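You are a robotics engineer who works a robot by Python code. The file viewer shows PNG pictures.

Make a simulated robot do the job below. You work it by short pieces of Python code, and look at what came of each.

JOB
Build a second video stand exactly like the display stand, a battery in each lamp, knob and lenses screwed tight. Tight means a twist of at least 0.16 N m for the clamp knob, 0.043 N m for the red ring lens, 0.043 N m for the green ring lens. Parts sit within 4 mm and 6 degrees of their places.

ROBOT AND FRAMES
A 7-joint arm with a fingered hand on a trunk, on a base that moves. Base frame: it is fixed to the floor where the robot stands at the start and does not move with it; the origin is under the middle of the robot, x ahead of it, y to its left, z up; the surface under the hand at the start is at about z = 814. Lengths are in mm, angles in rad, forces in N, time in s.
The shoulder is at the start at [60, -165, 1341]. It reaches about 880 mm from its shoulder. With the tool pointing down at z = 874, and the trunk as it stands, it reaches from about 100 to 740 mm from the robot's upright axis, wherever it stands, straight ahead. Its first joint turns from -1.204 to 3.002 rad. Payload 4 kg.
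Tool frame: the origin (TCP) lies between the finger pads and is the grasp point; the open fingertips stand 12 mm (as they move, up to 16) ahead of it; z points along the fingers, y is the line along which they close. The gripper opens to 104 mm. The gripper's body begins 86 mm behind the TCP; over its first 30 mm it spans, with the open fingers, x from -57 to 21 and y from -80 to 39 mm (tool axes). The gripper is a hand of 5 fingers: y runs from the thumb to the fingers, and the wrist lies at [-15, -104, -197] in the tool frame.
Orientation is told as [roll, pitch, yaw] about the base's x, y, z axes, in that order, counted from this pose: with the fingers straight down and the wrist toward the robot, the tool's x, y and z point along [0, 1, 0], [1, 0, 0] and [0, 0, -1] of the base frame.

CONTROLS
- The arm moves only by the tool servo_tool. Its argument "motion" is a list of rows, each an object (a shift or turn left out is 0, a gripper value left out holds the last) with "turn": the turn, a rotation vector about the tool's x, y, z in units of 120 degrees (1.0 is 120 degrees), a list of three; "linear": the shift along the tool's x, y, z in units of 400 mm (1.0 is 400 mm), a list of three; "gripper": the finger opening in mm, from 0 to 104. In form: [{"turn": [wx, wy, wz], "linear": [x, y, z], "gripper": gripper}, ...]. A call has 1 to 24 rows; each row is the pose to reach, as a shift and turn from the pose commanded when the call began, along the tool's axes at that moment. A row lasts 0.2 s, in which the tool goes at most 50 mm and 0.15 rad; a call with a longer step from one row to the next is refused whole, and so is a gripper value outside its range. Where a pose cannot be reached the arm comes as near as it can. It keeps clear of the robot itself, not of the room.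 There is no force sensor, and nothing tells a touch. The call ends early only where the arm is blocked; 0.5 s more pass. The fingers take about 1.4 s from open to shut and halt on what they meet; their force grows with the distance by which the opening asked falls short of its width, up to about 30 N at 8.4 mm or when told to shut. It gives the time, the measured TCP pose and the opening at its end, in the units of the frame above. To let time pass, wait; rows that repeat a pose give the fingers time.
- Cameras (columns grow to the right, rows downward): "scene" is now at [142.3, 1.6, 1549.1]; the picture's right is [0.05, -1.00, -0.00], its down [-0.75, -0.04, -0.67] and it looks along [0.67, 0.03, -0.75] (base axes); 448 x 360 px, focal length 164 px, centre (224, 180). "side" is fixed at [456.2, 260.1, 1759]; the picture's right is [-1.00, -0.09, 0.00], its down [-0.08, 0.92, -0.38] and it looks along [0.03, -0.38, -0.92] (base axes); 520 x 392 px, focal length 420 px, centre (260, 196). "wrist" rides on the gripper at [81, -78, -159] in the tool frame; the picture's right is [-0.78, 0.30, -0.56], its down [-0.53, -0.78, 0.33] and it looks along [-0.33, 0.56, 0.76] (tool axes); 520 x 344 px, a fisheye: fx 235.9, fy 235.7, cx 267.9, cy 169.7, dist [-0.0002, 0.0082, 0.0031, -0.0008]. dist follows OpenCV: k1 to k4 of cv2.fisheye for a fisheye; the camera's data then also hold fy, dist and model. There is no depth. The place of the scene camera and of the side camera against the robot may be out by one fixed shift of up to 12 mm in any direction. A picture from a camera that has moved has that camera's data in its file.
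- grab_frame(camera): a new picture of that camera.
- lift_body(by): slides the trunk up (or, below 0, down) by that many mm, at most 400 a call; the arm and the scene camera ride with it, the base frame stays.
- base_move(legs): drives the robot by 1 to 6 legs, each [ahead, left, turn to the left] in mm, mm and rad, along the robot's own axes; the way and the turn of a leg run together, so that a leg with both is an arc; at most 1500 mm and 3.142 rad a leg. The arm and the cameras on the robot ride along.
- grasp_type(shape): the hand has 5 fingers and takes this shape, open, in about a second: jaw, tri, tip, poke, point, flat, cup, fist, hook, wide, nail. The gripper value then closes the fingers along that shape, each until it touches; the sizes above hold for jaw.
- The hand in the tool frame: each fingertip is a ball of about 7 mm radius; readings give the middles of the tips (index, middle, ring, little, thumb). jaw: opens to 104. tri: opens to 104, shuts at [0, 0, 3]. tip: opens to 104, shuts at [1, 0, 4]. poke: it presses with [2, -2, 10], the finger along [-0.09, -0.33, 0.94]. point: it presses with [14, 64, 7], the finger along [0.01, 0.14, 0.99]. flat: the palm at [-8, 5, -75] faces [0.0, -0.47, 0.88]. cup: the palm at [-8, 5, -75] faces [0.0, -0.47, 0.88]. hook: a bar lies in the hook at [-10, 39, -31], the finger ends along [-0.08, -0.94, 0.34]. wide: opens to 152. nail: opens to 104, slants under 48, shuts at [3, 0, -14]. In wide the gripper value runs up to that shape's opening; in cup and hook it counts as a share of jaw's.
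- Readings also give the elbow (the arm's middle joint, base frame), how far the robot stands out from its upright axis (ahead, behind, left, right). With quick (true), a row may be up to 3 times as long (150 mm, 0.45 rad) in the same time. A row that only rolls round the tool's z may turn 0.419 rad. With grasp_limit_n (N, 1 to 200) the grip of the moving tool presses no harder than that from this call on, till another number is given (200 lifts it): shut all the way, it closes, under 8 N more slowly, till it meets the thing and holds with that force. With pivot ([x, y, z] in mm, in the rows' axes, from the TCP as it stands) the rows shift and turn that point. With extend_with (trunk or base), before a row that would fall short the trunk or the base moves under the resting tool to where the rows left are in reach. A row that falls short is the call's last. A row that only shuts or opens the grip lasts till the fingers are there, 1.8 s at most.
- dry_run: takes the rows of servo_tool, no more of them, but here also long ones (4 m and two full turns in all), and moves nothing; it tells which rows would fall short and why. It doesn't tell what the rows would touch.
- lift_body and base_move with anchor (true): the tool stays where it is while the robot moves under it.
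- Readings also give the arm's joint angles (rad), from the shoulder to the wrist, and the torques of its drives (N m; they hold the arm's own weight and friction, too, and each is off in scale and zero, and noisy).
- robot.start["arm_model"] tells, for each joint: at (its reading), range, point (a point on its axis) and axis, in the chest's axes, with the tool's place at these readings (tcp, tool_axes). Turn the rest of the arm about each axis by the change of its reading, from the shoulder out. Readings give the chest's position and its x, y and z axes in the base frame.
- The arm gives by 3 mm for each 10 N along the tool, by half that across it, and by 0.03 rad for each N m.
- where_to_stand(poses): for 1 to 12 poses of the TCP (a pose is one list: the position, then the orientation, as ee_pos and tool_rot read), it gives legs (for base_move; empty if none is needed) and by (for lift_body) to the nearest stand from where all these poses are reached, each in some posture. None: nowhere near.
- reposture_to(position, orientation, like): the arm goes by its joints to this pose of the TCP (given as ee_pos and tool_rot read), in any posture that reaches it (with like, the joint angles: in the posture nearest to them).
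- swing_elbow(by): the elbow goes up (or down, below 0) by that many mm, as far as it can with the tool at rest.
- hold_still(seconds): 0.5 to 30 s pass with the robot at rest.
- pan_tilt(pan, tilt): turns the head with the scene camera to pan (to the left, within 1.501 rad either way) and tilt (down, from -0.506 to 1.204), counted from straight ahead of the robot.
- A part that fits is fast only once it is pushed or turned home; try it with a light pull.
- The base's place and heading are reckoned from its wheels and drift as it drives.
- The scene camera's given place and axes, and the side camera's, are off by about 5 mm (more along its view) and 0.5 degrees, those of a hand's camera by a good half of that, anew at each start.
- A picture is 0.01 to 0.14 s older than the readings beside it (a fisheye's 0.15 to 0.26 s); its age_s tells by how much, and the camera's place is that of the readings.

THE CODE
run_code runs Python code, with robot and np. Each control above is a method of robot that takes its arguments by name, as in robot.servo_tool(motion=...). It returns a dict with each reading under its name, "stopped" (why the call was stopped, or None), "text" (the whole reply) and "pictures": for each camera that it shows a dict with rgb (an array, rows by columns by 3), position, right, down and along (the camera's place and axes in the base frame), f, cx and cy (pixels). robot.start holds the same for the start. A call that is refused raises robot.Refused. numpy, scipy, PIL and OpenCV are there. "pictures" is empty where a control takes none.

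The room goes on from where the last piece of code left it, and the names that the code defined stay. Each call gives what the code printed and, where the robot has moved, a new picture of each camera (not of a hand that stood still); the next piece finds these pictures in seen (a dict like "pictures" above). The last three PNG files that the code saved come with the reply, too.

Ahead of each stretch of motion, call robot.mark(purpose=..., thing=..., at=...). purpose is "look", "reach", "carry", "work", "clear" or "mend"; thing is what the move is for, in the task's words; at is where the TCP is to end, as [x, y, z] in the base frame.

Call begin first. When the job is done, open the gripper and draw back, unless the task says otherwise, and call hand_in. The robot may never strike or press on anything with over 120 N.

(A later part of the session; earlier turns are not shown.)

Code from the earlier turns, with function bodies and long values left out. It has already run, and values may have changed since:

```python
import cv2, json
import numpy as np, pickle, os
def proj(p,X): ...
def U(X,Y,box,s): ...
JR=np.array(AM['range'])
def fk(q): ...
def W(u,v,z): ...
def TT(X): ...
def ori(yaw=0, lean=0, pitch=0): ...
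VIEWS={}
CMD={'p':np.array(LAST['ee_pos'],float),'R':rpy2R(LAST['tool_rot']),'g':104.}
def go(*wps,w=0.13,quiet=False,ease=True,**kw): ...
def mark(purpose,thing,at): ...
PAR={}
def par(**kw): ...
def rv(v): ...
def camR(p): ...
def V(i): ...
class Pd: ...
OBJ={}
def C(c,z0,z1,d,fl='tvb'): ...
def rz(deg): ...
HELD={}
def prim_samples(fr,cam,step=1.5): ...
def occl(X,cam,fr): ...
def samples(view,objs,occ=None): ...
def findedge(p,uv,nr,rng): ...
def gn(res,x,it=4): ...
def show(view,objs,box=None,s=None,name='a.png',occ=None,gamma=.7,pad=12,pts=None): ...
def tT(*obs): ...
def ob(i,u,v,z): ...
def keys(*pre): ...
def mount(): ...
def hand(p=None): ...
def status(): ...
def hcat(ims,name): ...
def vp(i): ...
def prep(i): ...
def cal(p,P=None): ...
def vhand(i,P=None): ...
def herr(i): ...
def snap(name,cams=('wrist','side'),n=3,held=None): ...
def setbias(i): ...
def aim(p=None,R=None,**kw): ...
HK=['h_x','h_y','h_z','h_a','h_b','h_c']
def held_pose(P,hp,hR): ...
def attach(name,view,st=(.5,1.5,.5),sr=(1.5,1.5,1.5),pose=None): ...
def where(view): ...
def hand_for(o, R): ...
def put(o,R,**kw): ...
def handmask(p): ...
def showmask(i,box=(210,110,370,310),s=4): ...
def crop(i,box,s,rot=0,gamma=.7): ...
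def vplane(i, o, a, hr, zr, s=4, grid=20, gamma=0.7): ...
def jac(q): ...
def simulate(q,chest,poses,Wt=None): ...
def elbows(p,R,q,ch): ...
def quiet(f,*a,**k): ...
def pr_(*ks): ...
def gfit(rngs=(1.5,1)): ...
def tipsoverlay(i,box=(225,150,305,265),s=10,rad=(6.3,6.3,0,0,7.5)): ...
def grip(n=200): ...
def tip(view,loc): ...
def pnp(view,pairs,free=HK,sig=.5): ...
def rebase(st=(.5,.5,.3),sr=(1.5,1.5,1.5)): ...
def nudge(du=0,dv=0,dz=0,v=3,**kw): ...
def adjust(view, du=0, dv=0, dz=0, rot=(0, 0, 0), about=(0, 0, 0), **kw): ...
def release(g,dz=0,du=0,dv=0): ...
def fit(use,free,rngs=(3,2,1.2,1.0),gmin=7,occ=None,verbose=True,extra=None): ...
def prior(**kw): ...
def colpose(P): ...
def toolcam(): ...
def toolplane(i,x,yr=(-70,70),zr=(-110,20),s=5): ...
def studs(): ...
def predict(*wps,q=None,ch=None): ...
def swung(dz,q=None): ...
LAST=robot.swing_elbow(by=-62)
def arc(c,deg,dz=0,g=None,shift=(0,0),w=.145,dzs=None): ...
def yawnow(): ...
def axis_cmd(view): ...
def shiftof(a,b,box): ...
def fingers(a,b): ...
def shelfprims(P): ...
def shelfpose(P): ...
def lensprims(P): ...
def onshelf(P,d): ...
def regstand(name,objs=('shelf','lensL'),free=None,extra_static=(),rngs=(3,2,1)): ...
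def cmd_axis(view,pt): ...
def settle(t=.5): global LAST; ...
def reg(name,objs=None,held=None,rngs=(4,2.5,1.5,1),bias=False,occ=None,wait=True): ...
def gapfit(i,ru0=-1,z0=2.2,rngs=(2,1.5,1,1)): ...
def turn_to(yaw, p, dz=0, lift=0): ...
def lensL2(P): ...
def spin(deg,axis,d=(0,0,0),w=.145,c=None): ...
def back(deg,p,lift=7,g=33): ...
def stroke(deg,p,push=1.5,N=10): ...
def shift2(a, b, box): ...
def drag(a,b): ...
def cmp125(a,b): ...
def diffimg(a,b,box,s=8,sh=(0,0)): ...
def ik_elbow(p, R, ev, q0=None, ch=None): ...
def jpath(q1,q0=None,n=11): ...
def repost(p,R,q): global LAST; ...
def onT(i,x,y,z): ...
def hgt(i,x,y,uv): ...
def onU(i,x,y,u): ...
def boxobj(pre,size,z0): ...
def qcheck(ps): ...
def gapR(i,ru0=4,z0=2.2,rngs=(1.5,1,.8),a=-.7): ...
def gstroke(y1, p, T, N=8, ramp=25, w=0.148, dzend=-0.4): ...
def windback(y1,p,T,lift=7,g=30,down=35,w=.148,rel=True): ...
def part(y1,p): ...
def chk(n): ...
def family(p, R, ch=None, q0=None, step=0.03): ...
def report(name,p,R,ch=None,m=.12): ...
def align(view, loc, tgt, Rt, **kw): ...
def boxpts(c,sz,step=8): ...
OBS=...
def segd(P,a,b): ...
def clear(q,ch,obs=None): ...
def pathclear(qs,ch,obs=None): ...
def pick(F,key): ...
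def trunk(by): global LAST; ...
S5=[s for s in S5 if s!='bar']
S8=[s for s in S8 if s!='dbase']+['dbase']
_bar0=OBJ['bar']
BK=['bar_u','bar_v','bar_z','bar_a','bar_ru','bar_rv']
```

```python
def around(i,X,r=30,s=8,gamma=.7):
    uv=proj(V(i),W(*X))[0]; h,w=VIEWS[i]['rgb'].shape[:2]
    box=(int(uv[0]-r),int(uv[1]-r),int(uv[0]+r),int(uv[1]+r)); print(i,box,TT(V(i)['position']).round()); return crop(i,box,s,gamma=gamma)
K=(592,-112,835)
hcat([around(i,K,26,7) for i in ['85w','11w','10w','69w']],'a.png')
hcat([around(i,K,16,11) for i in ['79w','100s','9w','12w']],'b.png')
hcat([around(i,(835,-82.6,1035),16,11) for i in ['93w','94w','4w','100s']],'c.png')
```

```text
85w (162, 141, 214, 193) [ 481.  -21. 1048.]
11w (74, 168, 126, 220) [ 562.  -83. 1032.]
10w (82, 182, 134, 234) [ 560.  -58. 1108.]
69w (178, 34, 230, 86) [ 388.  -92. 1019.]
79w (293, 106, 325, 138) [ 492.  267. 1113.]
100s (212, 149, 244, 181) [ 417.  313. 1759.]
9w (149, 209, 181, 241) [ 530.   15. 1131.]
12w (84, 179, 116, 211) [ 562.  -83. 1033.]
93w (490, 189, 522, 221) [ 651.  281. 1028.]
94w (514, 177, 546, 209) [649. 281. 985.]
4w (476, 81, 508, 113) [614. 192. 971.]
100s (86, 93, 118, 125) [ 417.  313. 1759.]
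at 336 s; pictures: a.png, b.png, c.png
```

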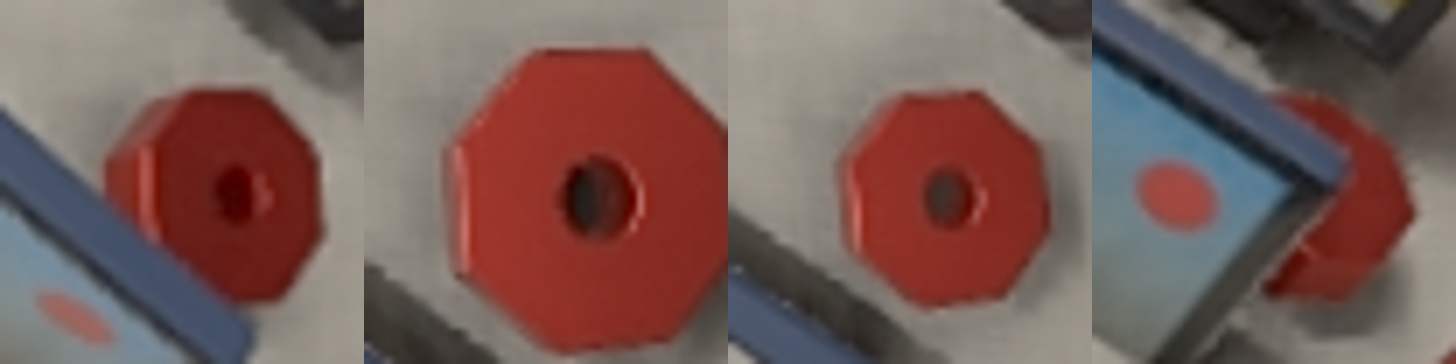

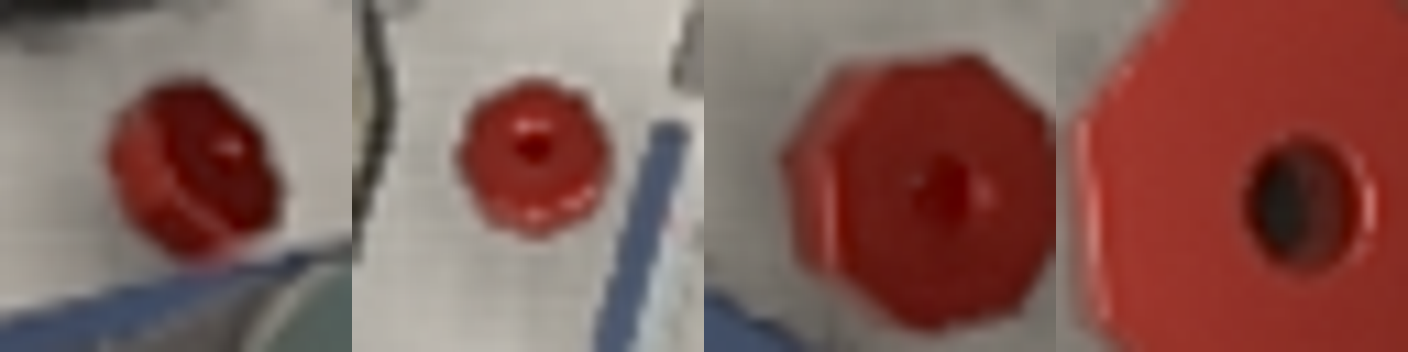

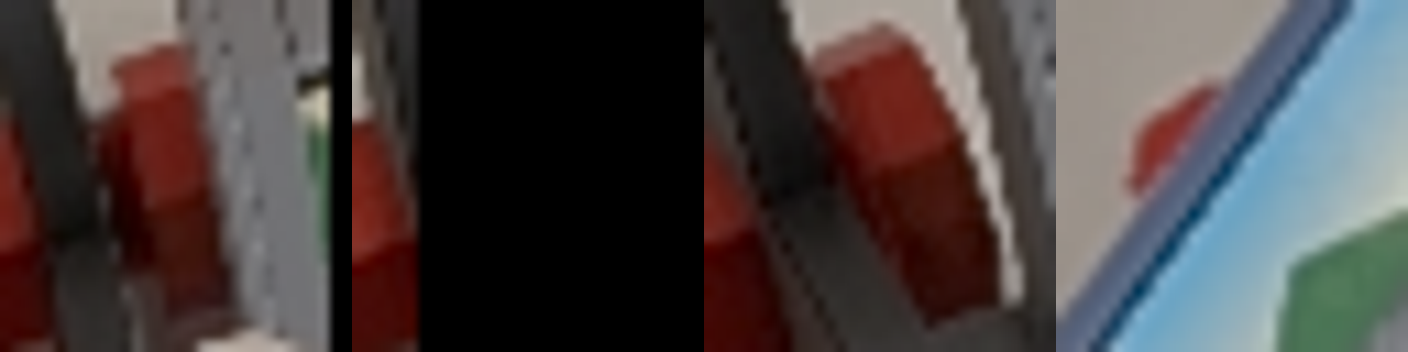

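```python
_ps0=prim_samples; _oc0=occl
def prim_samples(fr,cam,step=1.5):
    k,o,R,s,fl=fr
    if k!='oct': return _ps0(fr,cam,step)
    c=(cam['position']-o)@R/s; mm=np.linalg.norm(cam['position']-o)/cam['f']*step; Us=[];Ts=[]; h=.5*np.tan(np.pi/8)
    vis=lambda j:(c[0]*np.cos(j*np.pi/4)+c[1]*np.sin(j*np.pi/4))>.5
    for j in range(8):
        nrm=np.array([np.cos(j*np.pi/4),np.sin(j*np.pi/4),0]); t=np.array([-nrm[1],nrm[0],0]); n=int(2*h*s[0]*.75/mm)+1
        for ty,z in(('t',.5),('b',-.5)):
            cap=c[2]*np.sign(z)>.5
            if ty in fl and ((cap!=vis(j)) if 's' in fl else (cap or vis(j))):
                Us.append(.5*nrm+np.linspace(-.75,.75,n)[:,None]*h*t+[0,0,z]); Ts.append(np.tile(t/s[0],(n,1)))
        if 'v' in fl and vis(j)!=vis(j+1):
            n=int(s[2]*.7/mm)+1; Us.append(.5*nrm+h*t+np.linspace(-.35,.35,n)[:,None]*np.array([0,0,1.])); Ts.append(np.tile([0,0,1/s[2]],(n,1)))
    return np.vstack(Us),np.vstack(Ts)
def occl(X,cam,fr): return _oc0(X,cam,(('cyl',)+tuple(fr[1:])) if fr[0]=='oct' else fr)
par(k_u=(592,2),k_v=(-112,2),k_z=(839.5,3),k_a=(0,25),k_D=(33,2),k_T=(12,2),k_d=(7,1.5))
def knobprims(P): return [('oct',(0,0),-P.k_T,0,(P.k_D,P.k_D),'tvbs'),C((0,0),-.5,0,P.k_d,'tn')]
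OBJ['knob']=lambda P:((P.k_u,P.k_v,P.k_z),rz(P.k_a),knobprims(P))
cs=[onT('11w',74+(x-364)/7,168+y/7,839.5) for x,y in [(534,48),(648,48),(455,143),(460,275),(555,355),(668,345)]]
print(cs); c=onT('11w',74+(600-364)/7,168+198/7,839.5); print(c,[np.degrees(np.arctan2(*(x-c)[1::-1]))%45 for x in cs],[np.linalg.norm(x-c) for x in cs])
par(k_u=(c[0],2),k_v=(c[1],2),k_a=(np.mean([np.degrees(np.arctan2(*(x-c)[1::-1]))%45 for x in cs])-22.5,10))
fit({i:['knob'] for i in ['85w','86w','11w','10w','9w','69w','79w','80w','100s']},keys('k'),rngs=(3,2,1.2,1),occ=['phone','lamp1','lamp2'])
hcat([show(i,['knob'],s=9,name=None,occ=['phone']) for i in ['85w','11w','69w','80w']],'a.png')
```

```text
[array([ 602.7, -101.3,  839.5]), array([ 611.3, -112.4,  839.5]), array([588.6, -99.9, 839.5]), array([ 577.2, -108.3,  839.5]), array([ 576.2, -122.2,  839.5]), array([ 584.7, -133.1,  839.5])]
[ 593.9 -117.3  839.5] [np.float64(16.189206257026754), np.float64(15.727707816500303), np.float64(16.940615231655343), np.float64(16.678788761991115), np.float64(15.474012688758307), np.float64(14.788677614165351)] [np.float64(18.260339536821355), np.float64(18.076780686836887), np.float64(18.189282558693712), np.float64(18.97076698502192), np.float64(18.36572895367885), np.float64(18.283325736856483)]
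k_u=593.53(0.08) k_v=-117.03(0.08) k_z=841.10(0.18) k_a=-5.67(0.79) k_D=33.06(0.12) k_T=12.00(0.31) k_d=8.72(0.14)
{'85w': (67, 0.14), '86w': (65, 0.16), '11w': (99, 0.21), '10w': (73, 0.14), '9w': (58, 0.17), '69w': (42, 0.16), '79w': (39, 0.14), '80w': (39, 0.17), '100s': (40, 0.19)}
85w box (164, 141, 220, 197) s 9
11w box (73, 162, 139, 230) s 9
69w box (189, 35, 236, 88) s 9
80w box (290, 101, 330, 142) s 9
at 336 s; pictures: a.png
```

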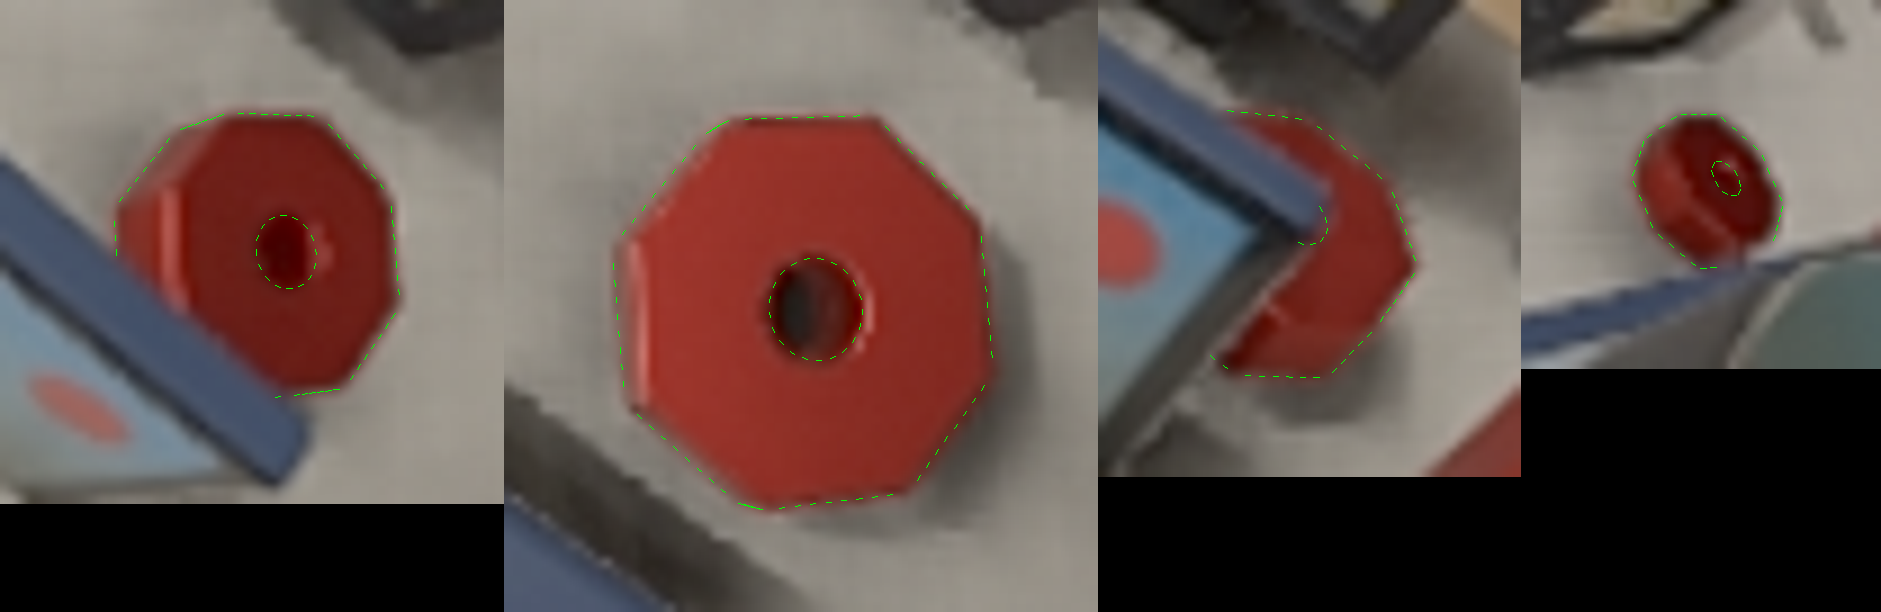

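```python
ch=np.array(LAST['chest position']); print(LAST['joint angles'],TT(LAST['elbow']))
for dz in (0,-70):
    for lean in (0,-8):
        report('knob pick %d %d'%(dz,lean),(593.5,-117,838.5),ori(-95.7,lean),ch+[0,0,dz])
def srange(q,c,p,m=.1):
    out=[]
    for sg in (-1,1):
        x=q.copy(); y=0; ev=0
        while abs(y)<300:
            x2=simulate(x,c,[(p,ori(y+5*sg),0)])[0]; e=TT(fk(x2)[2][3]+c)
            mg=np.minimum(x2-JR[:,0],JR[:,1]-x2)
            if mg.min()<m or e[1]<-185 or np.abs(x2-x).max()>.35: break
            x=x2; y+=5*sg; ev=min(ev,e[1])
        out.append((y,int(mg.argmin())+1,round(ev)))
    return out
for dz in (0,-70):
    c=ch+[0,0,dz]; p=W(493.8,201.5,1042)
    for f in family(p,ori(0),c)[::5]:
        if f[1]>.1: print(dz,f[2].round(),f[0],srange(f[0],c,p))
```

```text
[1.096, 0.71, -1.552, 2.08, 0.461, -1.492, 1.602] [ 329.91 -128.62 1286.6 ]
knob pick 0 0 best 0.49 [ 331.  -53. 1222.] q6 -1.27 | ok v (np.float64(-53.0), np.float64(80.0)) z (np.float64(1163.0), np.float64(1262.0))
knob pick 0 -8 best 0.69 [ 297.  -84. 1197.] q6 -1.32 | ok v (np.float64(-88.0), np.float64(118.0)) z (np.float64(1133.0), np.float64(1279.0))
knob pick -70 0 best 0.64 [ 346. -108. 1222.] q6 -1.36 | ok v (np.float64(-114.0), np.float64(140.0)) z (np.float64(1072.0), np.float64(1267.0))
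knob pick -70 -8 best 0.57 [ 310. -135. 1185.] q6 -1.44 | ok v (np.float64(-135.0), np.float64(147.0)) z (np.float64(1052.0), np.float64(1275.0))
0 [ 387.  -62. 1442.] [ 1.71  0.48 -2.32  1.98  0.66 -1.08  2.07] [(-80, 7, -55), (30, 3, -91)]
0 [ 378.  -89. 1403.] [ 1.58  0.58 -2.14  1.98  0.62 -1.18  1.92] [(-85, 7, -82), (50, 3, -121)]
0 [ 366. -109. 1363.] [ 1.42  0.64 -1.95  1.98  0.58 -1.26  1.79] [(-60, 6, -101), (60, 3, -144)]
0 [ 351. -120. 1324.] [ 1.26  0.68 -1.76  1.98  0.52 -1.34  1.67] [(-45, 6, -113), (225, 7, -160)]
0 [ 329. -126. 1279.] [ 1.06  0.69 -1.52  1.98  0.46 -1.41  1.52] [(-35, 6, -118), (225, 7, -171)]
0 [ 309. -124. 1242.] [ 0.9   0.67 -1.32  1.98  0.39 -1.47  1.4 ] [(-30, 6, -116), (215, 6, -174)]
0 [ 286. -115. 1206.] [ 0.74  0.62 -1.13  1.98  0.31 -1.52  1.26] [(-30, 6, -106), (190, 6, -171)]
0 [ 261.  -99. 1171.] [ 0.59  0.55 -0.95  1.98  0.23 -1.56  1.12] [(-25, 6, -90), (180, 6, -162)]
0 [ 233.  -75. 1139.] [ 0.46  0.46 -0.78  1.98  0.13 -1.59  0.96] [(-30, 6, -65), (170, 6, -146)]
0 [ 204.  -42. 1112.] [ 0.35  0.33 -0.62  1.98  0.03 -1.6   0.8 ] [(-30, 6, -32), (160, 6, -123)]
0 [ 175.   -2. 1092.] [ 0.26  0.19 -0.48  1.98 -0.08 -1.6   0.62] [(-40, 6, 0), (150, 6, -92)]
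0 [ 149.   45. 1081.] [ 0.19  0.04 -0.35  1.98 -0.19 -1.57  0.44] [(-60, 6, 0), (135, 6, -55)]
0 [ 125.   97. 1081.] [ 0.15 -0.13 -0.22  1.98 -0.3  -1.53  0.27] [(-30, 2, 0), (125, 6, -16)]
0 [ 107.  150. 1091.] [ 0.12 -0.3  -0.1   1.98 -0.4  -1.47  0.09] [(0, 2, 0), (105, 6, 0)]
-70 [ 372.  -51. 1454.] [ 1.98  0.44 -2.41  2.07  0.84 -1.01  2.08] [(-80, 7, -44), (15, 3, -72)]
-70 [ 373.  -83. 1412.] [ 1.85  0.55 -2.24  2.07  0.82 -1.13  1.95] [(-80, 7, -75), (40, 3, -119)]
-70 [ 370. -106. 1370.] [ 1.7   0.63 -2.06  2.07  0.78 -1.24  1.83] [(-75, 6, -98), (60, 3, -147)]
-70 [ 363. -121. 1328.] [ 1.54  0.69 -1.87  2.07  0.73 -1.34  1.72] [(-50, 6, -113), (230, 7, -166)]
-70 [ 354. -129. 1286.] [ 1.37  0.71 -1.68  2.07  0.67 -1.43  1.61] [(-35, 6, -121), (205, 6, -178)]
-70 [ 340. -130. 1238.] [ 1.17  0.71 -1.44  2.07  0.6  -1.53  1.48] [(-25, 6, -122), (185, 6, -182)]
-70 [ 325. -125. 1198.] [ 1.    0.68 -1.25  2.07  0.53 -1.61  1.36] [(-20, 6, -116), (175, 6, -180)]
-70 [ 307. -113. 1159.] [ 0.84  0.63 -1.06  2.07  0.44 -1.67  1.23] [(-15, 6, -104), (165, 6, -172)]
-70 [ 287.  -94. 1122.] [ 0.7   0.55 -0.89  2.07  0.34 -1.73  1.09] [(-10, 6, -84), (155, 6, -158)]
-70 [ 264.  -67. 1088.] [ 0.58  0.44 -0.73  2.07  0.23 -1.78  0.94] [(-10, 6, -57), (150, 6, -136)]
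-70 [ 240.  -32. 1059.] [ 0.48  0.32 -0.59  2.07  0.1  -1.8   0.77] [(-10, 6, -23), (140, 6, -105)]
-70 [ 215.    9. 1037.] [ 0.39  0.18 -0.46  2.07 -0.03 -1.81  0.6 ] [(-10, 6, 0), (125, 6, -68)]
-70 [ 190.   55. 1025.] [ 0.33  0.03 -0.35  2.07 -0.16 -1.79  0.42] [(-20, 6, 0), (110, 6, -27)]
-70 [ 167.  105. 1023.] [ 0.28 -0.13 -0.24  2.07 -0.29 -1.75  0.24] [(-35, 2, 0), (90, 6, 0)]
at 336 s; pictures: none, as the robot has not moved
```

```python
OBS['bar']=np.vstack([boxpts((493.6,201.7,1019),(34,280,10)),boxpts((455,201.7,1019),(43,30,10))])
OBS['tray']=np.vstack([boxpts((640,2.5,872),(36,60,58)),boxpts((640,-88,872),(36,60,58)),boxpts((640,-158,870),(20,20,94)),boxpts((559.5,-43,848),(8,143,50))])
OBS['disp']=np.vstack([boxpts((835,-82.6,1060),(110,320,170),16)])
RK=ori(-95.7,-3); pk=np.array([593.5,-117.0,838.3])
wps=[dict(p=W(490,120,1072),R=ori(-20),g=60,b=40),dict(p=W(560,-40,1040),R=ori(-70),g=46,b=60),dict(p=W(593.5,-117,960),R=RK,g=44,b=25),dict(p=W(593.5,-117,905),R=RK,v=20)]
qs=predict(*wps,dict(p=W(*pk))); pathclear(qs,ch)
CMDs=dict(CMD); CMD.update(p=W(*pk),R=RK)
back_=[dict(p=W(593.5,-117,925),b=20),dict(p=W(560,-20,1060),R=ori(-70),b=50),dict(p=W(494,201.5,1075),R=ori(0))]
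q2=predict(*back_,q=qs[-1]); pathclear(q2,ch)
CMD.update(CMDs)
print(srange(q2[-1],ch,W(493.8,201.5,1042)))
```

```text
end q [ 0.85  0.49 -1.33  0.63  0.64 -1.3   2.25] elbow [ 317.61  -68.01 1211.77] min elbow v -181.0 min wrist v -11.0 limit margins [1.87 0.89 1.03 0.43 2.18 0.27 0.71]
clearance upper,fore,wrist,hand,cam [223.  48.  38.  11.  77.] at [18 18 18 18 18] of 19
end q [ 1.15  0.7  -1.53  2.03  0.54 -1.46  1.53] elbow [ 337.87 -128.73 1301.02] min elbow v -169.0 min wrist v -11.0 limit margins [1.82 0.95 1.04 0.49 2.19 0.2  0.71]
clearance upper,fore,wrist,hand,cam [241.  57.  42.  26.  82.] at [0 0 0 0 1] of 17
[(-40, 6, -118), (225, 7, -170)]
at 336 s; pictures: none, as the robot has not moved
```

```python
mark('reach','clamp knob',W(*pk))
wps=[dict(p=W(490,130,1070),R=ori(-25),g=60,b=40),dict(p=W(560,-30,1040),R=ori(-78),g=46,b=60),dict(p=W(593.5,-116,960),R=RK,g=42,b=25),dict(p=W(593.0,-117,874),R=RK,v=22)]
predict(*wps); go(*wps,quiet=True)
reg('101',S5,occ=['knob'],bias=True)
fit({'101w':['knob']},['k_u','k_v','k_a'],rngs=(2,1.5,1),occ=['phone','lamp2'])
show('101w',['knob','lamp2','phone','mic'],box=(150,120,340,310),name='a.png')
```

```text
end q [ 0.87  0.59 -1.3   0.84  0.63 -1.42  2.27] elbow [ 312.25 -100.11 1225.58] min elbow v -165.0 min wrist v -11.0 limit margins [1.88 0.99 1.03 0.44 2.18 0.18 0.71]
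101 hand [ 592.69 -116.67  873.87] err [-0.31  0.33 -0.13] [ 0.25  0.13 -0.04] corr [-0.82 -0.46  0.23  0.05 -0.13  0.02] {'101w': (1130, 0.24)} open 42.6 tq [17.42, 5.62, 3.23, 1.19, -0.48, -0.38, 0.05]
k_u=593.71(0.16) k_v=-116.99(0.14) k_a=-4.78(2.17)
{'101w': (59, 0.17)}
101w box (150, 120, 340, 310) s 6
at 341 s; pictures: scene, wrist, side, a.png
```

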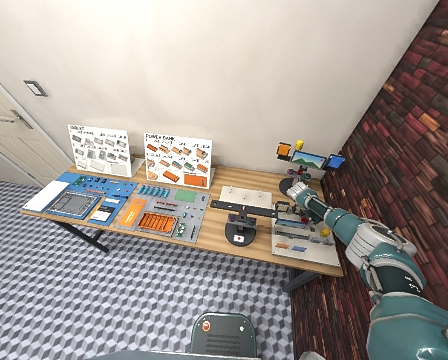

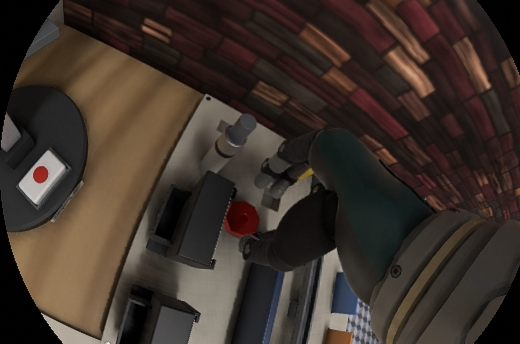

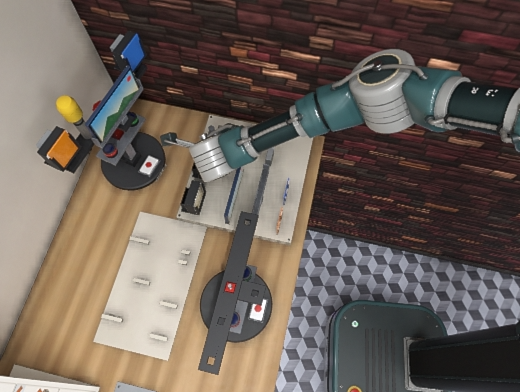

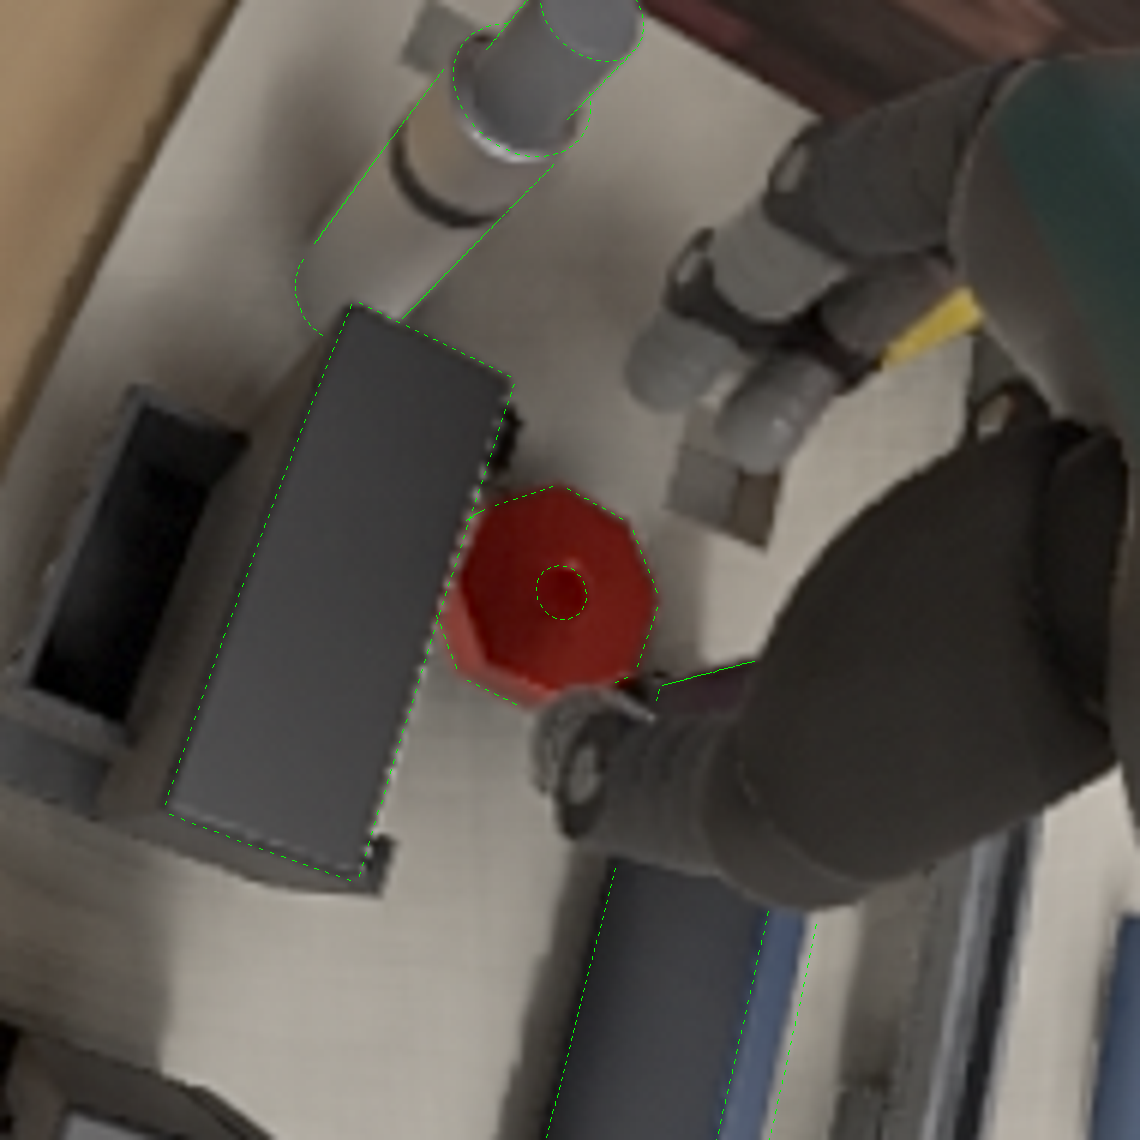

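```python
go(aim(W(593.4,-116.8,850),RK,v=12,b=4),aim(W(593.4,-116.8,838.5),RK,v=6),quiet=True)
grip(12)
reg('102',S5,occ=['knob'])
fit({'102w':['knob']},['k_u','k_v','k_a'],rngs=(2,1.5,1),occ=['phone','lamp2'])
show('102w',['knob','lamp2'],box=(190,140,320,270),name='a.png')
```

```text
t 342.8 T [ 594.55 -114.    840.46] err [0.84 3.13 1.83] [-0.07  0.36 -0.16] ee-err [ 0.84  0.34 -0.23] open 28.0 tq [17.32, 4.22, 2.23, 0.96, -0.48, -0.38, 0.05] 
[[9.1, 18.0, 4.7], [-10.0, 21.6, 4.2], [-24.9, -6.3, -57.3], [-35.8, -8.3, -62.8], [-0.1, -21.9, 2.9]]
102 hand [ 595.52 -116.    840.05] err [1.81 1.13 1.42] [-0.15  0.22  0.08] corr [ 0.14 -0.72 -0.51  0.21 -0.18 -0.06] {'102w': (949, 0.32)} open 25.4 tq [17.58, 4.99, 2.39, 0.92, -0.52, -0.35, 0.06]
k_u=592.65(0.25) k_v=-117.28(0.38) k_a=-5.91(5.67)
{'102w': (10, 0.3)}
102w box (190, 140, 320, 270) s 10
at 343 s; pictures: scene, wrist, side, a.png
```

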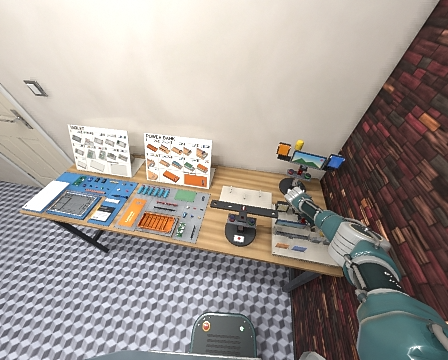

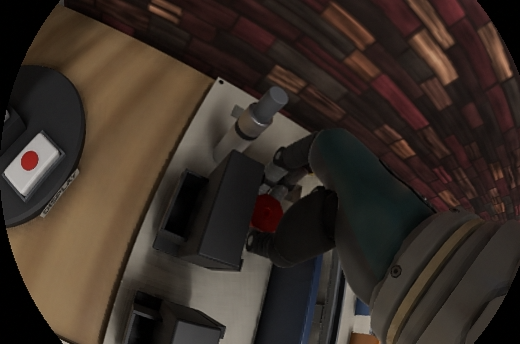

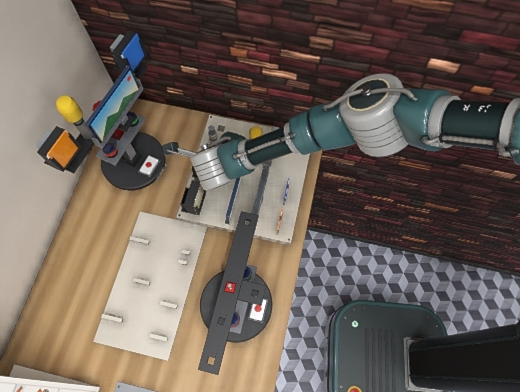

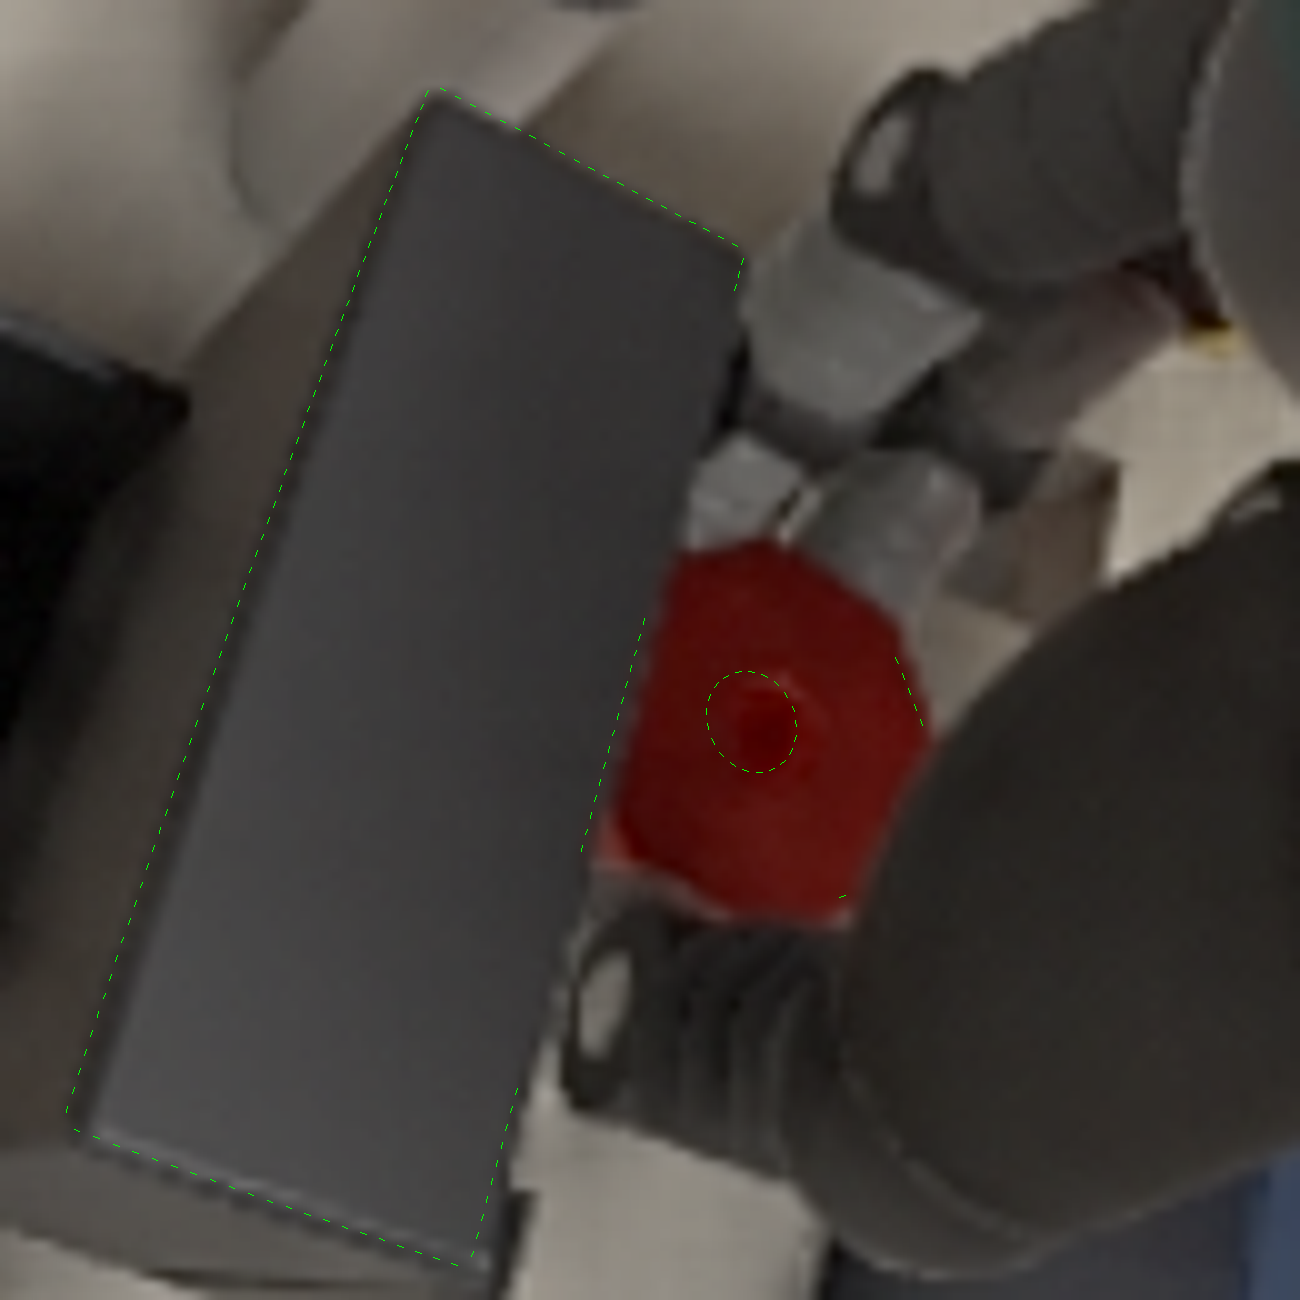

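```python
PAR.update(k_u=593.0,k_v=-117.2,k_a=-5.7)
attach('knob','102w',st=(1.5,1.5,.8),sr=(2.5,2.5,6))
par(r_d=(7.8,.5),r_t=(22.6,1))
mark('carry','clamp knob',W(494,201.5,1058))
p0=TT(CMD['p'])
hp,hR=hand_for([493.8,201.55,1036+18.5+7],rz(-5.7+95.7+215)); print(TT(hp))
wps=[dict(p=W(*(p0+[0,0,12])),v=6),dict(p=W(593.5,-117,925),v=28,b=20),dict(p=W(560,-20,1060),R=ori(-70),b=50),dict(p=W(496,195,1085),R=ori(0),b=5),dict(p=W(494,201.5,1082),R=ori(110)),dict(p=hp+[0,0,8],R=hR),dict(p=hp,R=hR,v=6)]
qs=predict(*wps); pathclear(qs,ch)
go(*wps,quiet=True,w=.145)
S10=['base','remote','shelf','lensL','lensRt','t2','t1','bar','redH','lamp1','lamp2','dbase']
reg('103',S10,held='knob',occ=['knob'],bias=True)
fit({'103w':['knob']},HK,rngs=(3,2,1.5,1))
where('103w'); print(tip('103w',[0,0,-18.5]),LAST['fingertips'],LAST['joint angles'])
show('103w',['knob','bar','redH'],box=(180,140,320,280),name='a.png')
```

```text
in hand [-2.34  1.45 -1.16]
[ 496.36  200.42 1060.45]
end q [ 1.38  0.24 -1.75  1.13  1.73 -1.9  -2.68] elbow [ 399.34   24.46 1345.6 ] min elbow v -181.0 min wrist v -10.0 limit margins [1.58 0.64 0.82 0.46 0.84 0.1  0.33]
clearance upper,fore,wrist,hand,cam [228.  48.  36.  16.  82.] at [0 0 0 0 0] of 49
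103 hand [ 497.81  199.54 1060.11] err [ 1.45 -0.89 -0.34] [-0.17  0.15 -0.2 ] corr [-0.64  0.51  0.67  0.02 -0.13 -0.06] {'103w': (1528, 0.2)} open 25.1 tq [20.9, -0.55, 5.08, 0.03, 0.44, -0.65, 0.05]
h_x=-1.96(0.36) h_y=-0.84(0.38) h_z=-0.45(0.69) h_a=-1.63(1.70) h_b=-0.14(1.59) h_c=-0.82(2.33)
{'103w': (45, 0.16)}
held at [ 494.82  202.78 1061.5 ] rot [ -1.79   0.72 -56.02]
[ 494.36  202.39 1043.01] [[8.8, 16.6, 3.9], [-8.6, 21.8, 3.9], [-25.3, -3.7, -64.4], [-37.7, -5.2, -70.8], [-0.1, -21.9, 2.9]] [1.421, 0.243, -1.812, 1.143, 1.791, -1.871, -2.672]
103w box (180, 140, 320, 280) s 9
at 355 s; pictures: scene, wrist, side, a.png
```

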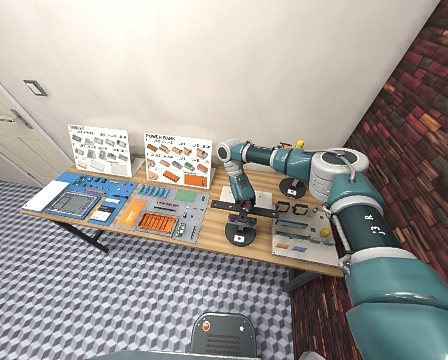

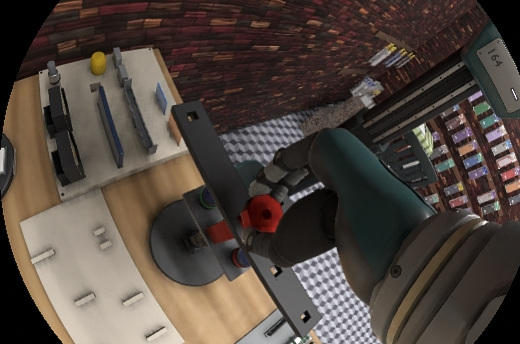

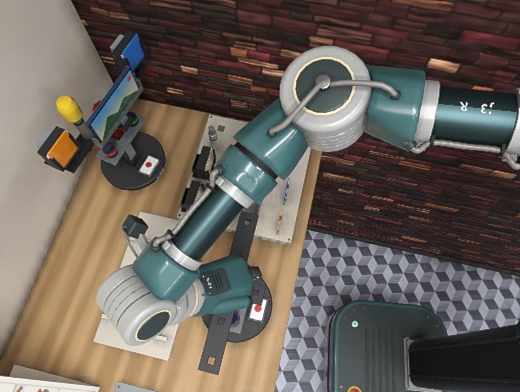

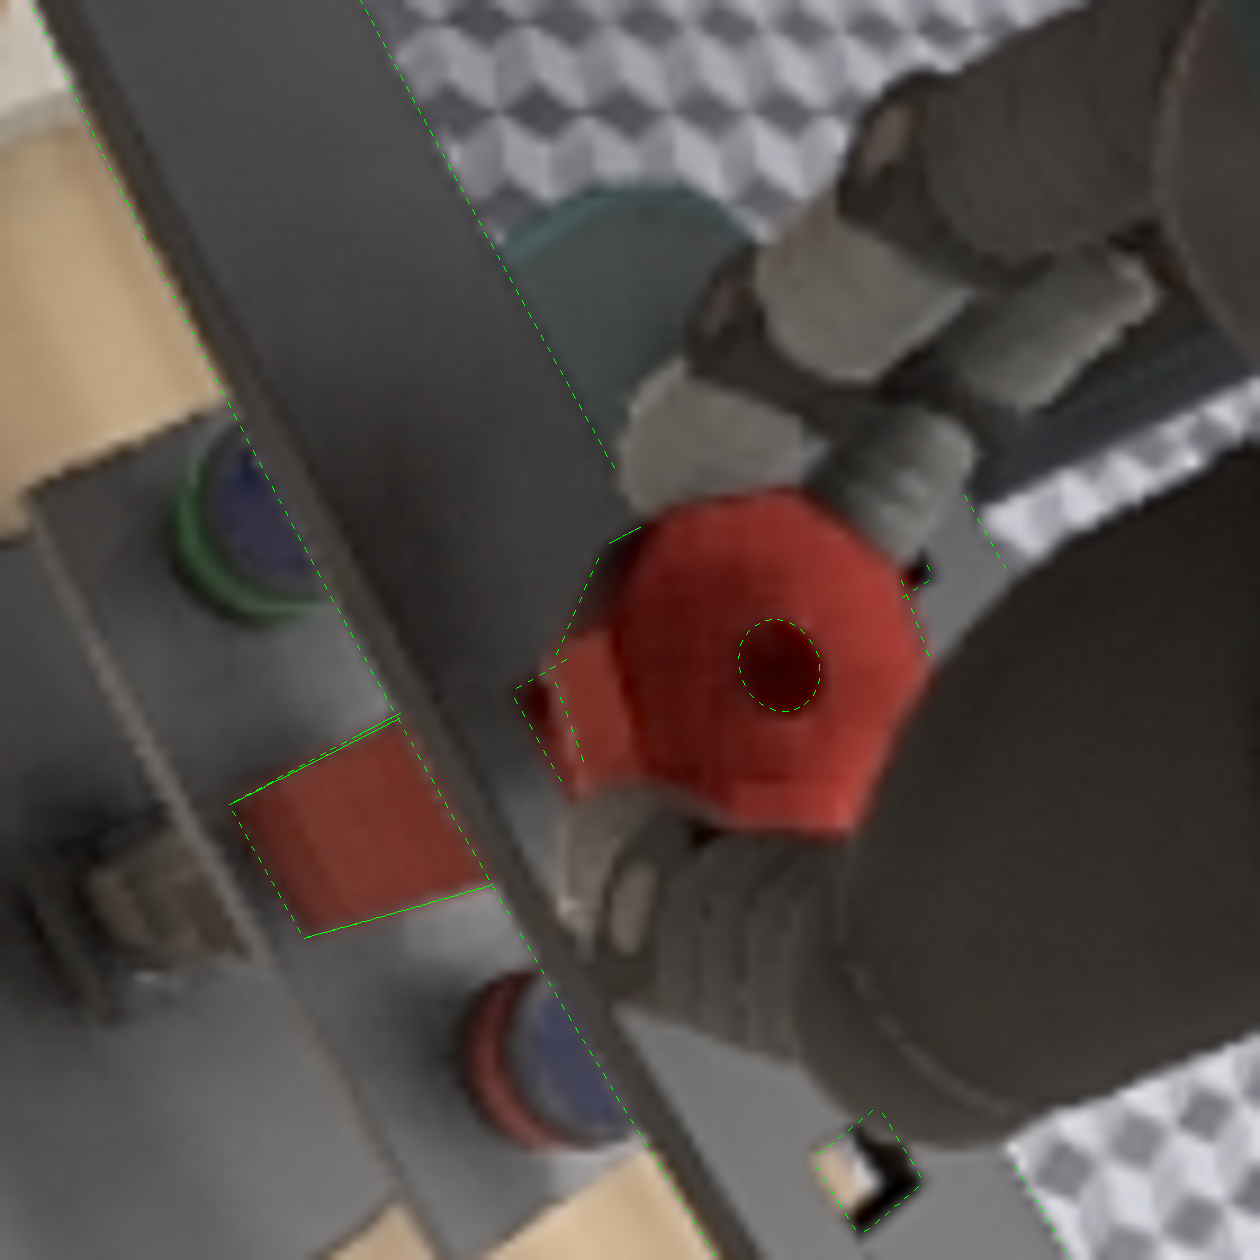

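```python
def unmask(i,polys):
    m=handmask(VIEWS[i]); 
    for p in polys: cv2.fillPoly(m,[np.round(np.array(p)).astype(np.int32)],0)
def P_(pts,box,s): return [U(x,y,box,s) for x,y in pts]
bx=(180,140)
KM=P_([(540,640),(640,505),(790,465),(915,560),(935,650),(870,760),(840,835),(740,830),(690,780),(570,785)],bx,9)
def knobprims(P): return [('oct',(0,0),-P.k_T,0,(P.k_D,P.k_D),'tvb'),C((0,0),-.5,0,P.k_d,'tn')]
unmask('103w',[KM])
fit({'103w':['knob']},HK,rngs=(1.5,1,.8),gmin=4)
where('103w'); print(tip('103w',[0,0,-18.5]))
fit({'96w':['redH'],'97w':['redH'],'100w':['redH'],'85w':['red']} if 0 else {'100w':['redH']},['r_d','r_t'],rngs=(1.5,1),occ=['bar'])
show('103w',['knob'],box=(230,180,295,245),s=16,name='a.png',gamma=.6)
show('100w',['redH'],box=(232,180,272,220),s=20,name='b.png',occ=['bar'])
```

```text
h_x=-1.92(0.33) h_y=-0.75(0.37) h_z=-0.24(0.70) h_a=-0.98(1.51) h_b=0.39(1.21) h_c=-1.35(2.13)
{'103w': (77, 0.21)}
held at [ 494.78  202.69 1061.29] rot [ -0.94   0.89 -56.55]
[ 494.4   202.56 1042.8 ]
r_d=7.84(0.23) r_t=21.43(0.37)
{'100w': (80, 0.14)}
103w box (230, 180, 295, 245) s 16
100w box (232, 180, 272, 220) s 20
at 355 s; pictures: a.png, b.png
```

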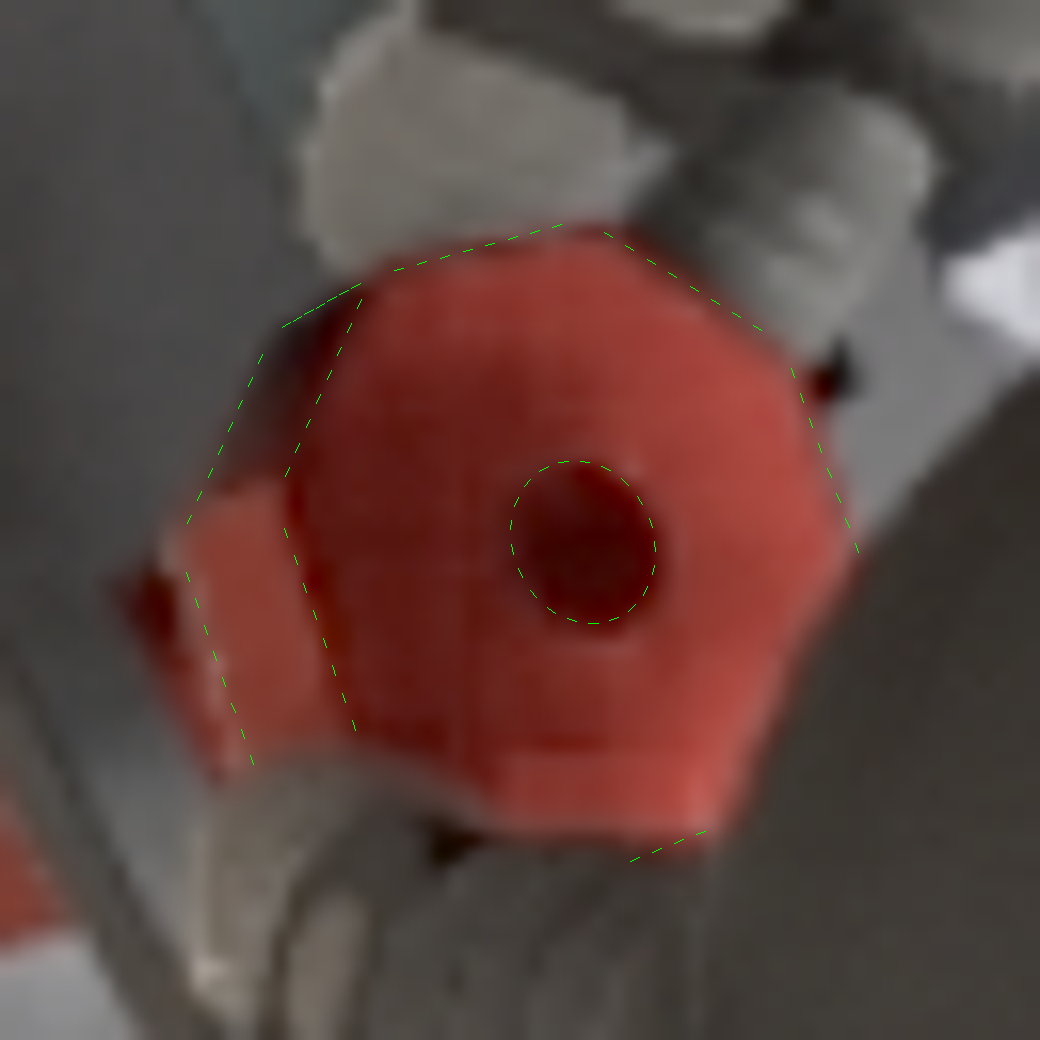

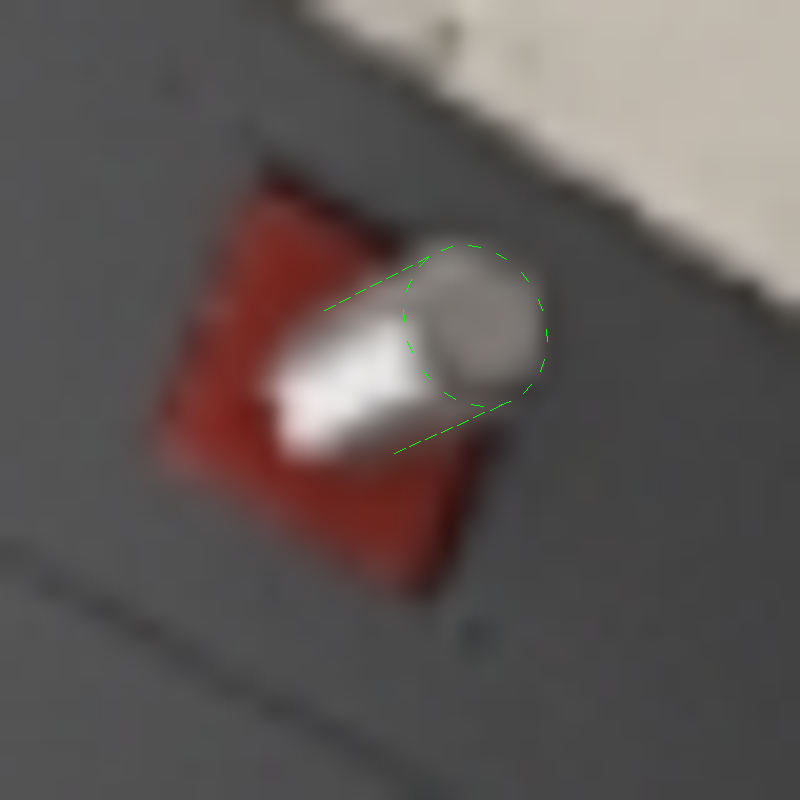

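```python
o,R=held_pose(PAR,*vhand('103w')); yk=np.degrees(np.arctan2(R[1,0],R[0,0]))
a=align('103w',[0,0,-18.5],[493.8,201.55,1037.5],rv(np.radians([-.3,.3,0]))@rz(yk),v=4)
go(a,dict(p=a['p']+[0,0,-6],v=2),quiet=True)
def kn(n):
    reg(n,S10,held='knob',occ=['knob']); unmask(n+'w',[KM]); fit({n+'w':['knob']},HK,rngs=(2,1.5,1,.8),gmin=4); where(n+'w'); print('hub',tip(n+'w',[0,0,-18.5]),[LAST['fingertips'][k] for k in (0,1,4)])
kn('104')
show('104w',['knob','bar'],box=(215,170,305,255),s=12,name='a.png',gamma=.6)
```

```text
shift [-0.6  -1.01 -5.3 ] rot [ 0.09 -0.88 -0.  ]
104 hand [ 496.86  198.74 1048.75] err [ 1.36 -0.64 -0.45] [0.03 0.04 0.26] corr [-0.75  0.09  1.23 -0.   -0.14 -0.1 ] {'104w': (1566, 0.17)} open 24.7 tq [21.15, -0.04, 5.16, -0.07, 0.32, -0.51, 0.06]
h_x=-2.24(0.34) h_y=-0.64(0.36) h_z=-0.28(0.69) h_a=-0.03(1.48) h_b=0.71(1.39) h_c=-2.54(2.31)
{'104w': (75, 0.24)}
held at [ 493.5   202.06 1049.92] rot [  0.85  -0.02 -57.27]
hub [ 493.63  202.29 1031.42] [[8.5, 16.6, 3.8], [-8.8, 20.7, 3.4], [-0.1, -21.9, 2.9]]
104w box (215, 170, 305, 255) s 12
at 357 s; pictures: scene, wrist, side, a.png
```

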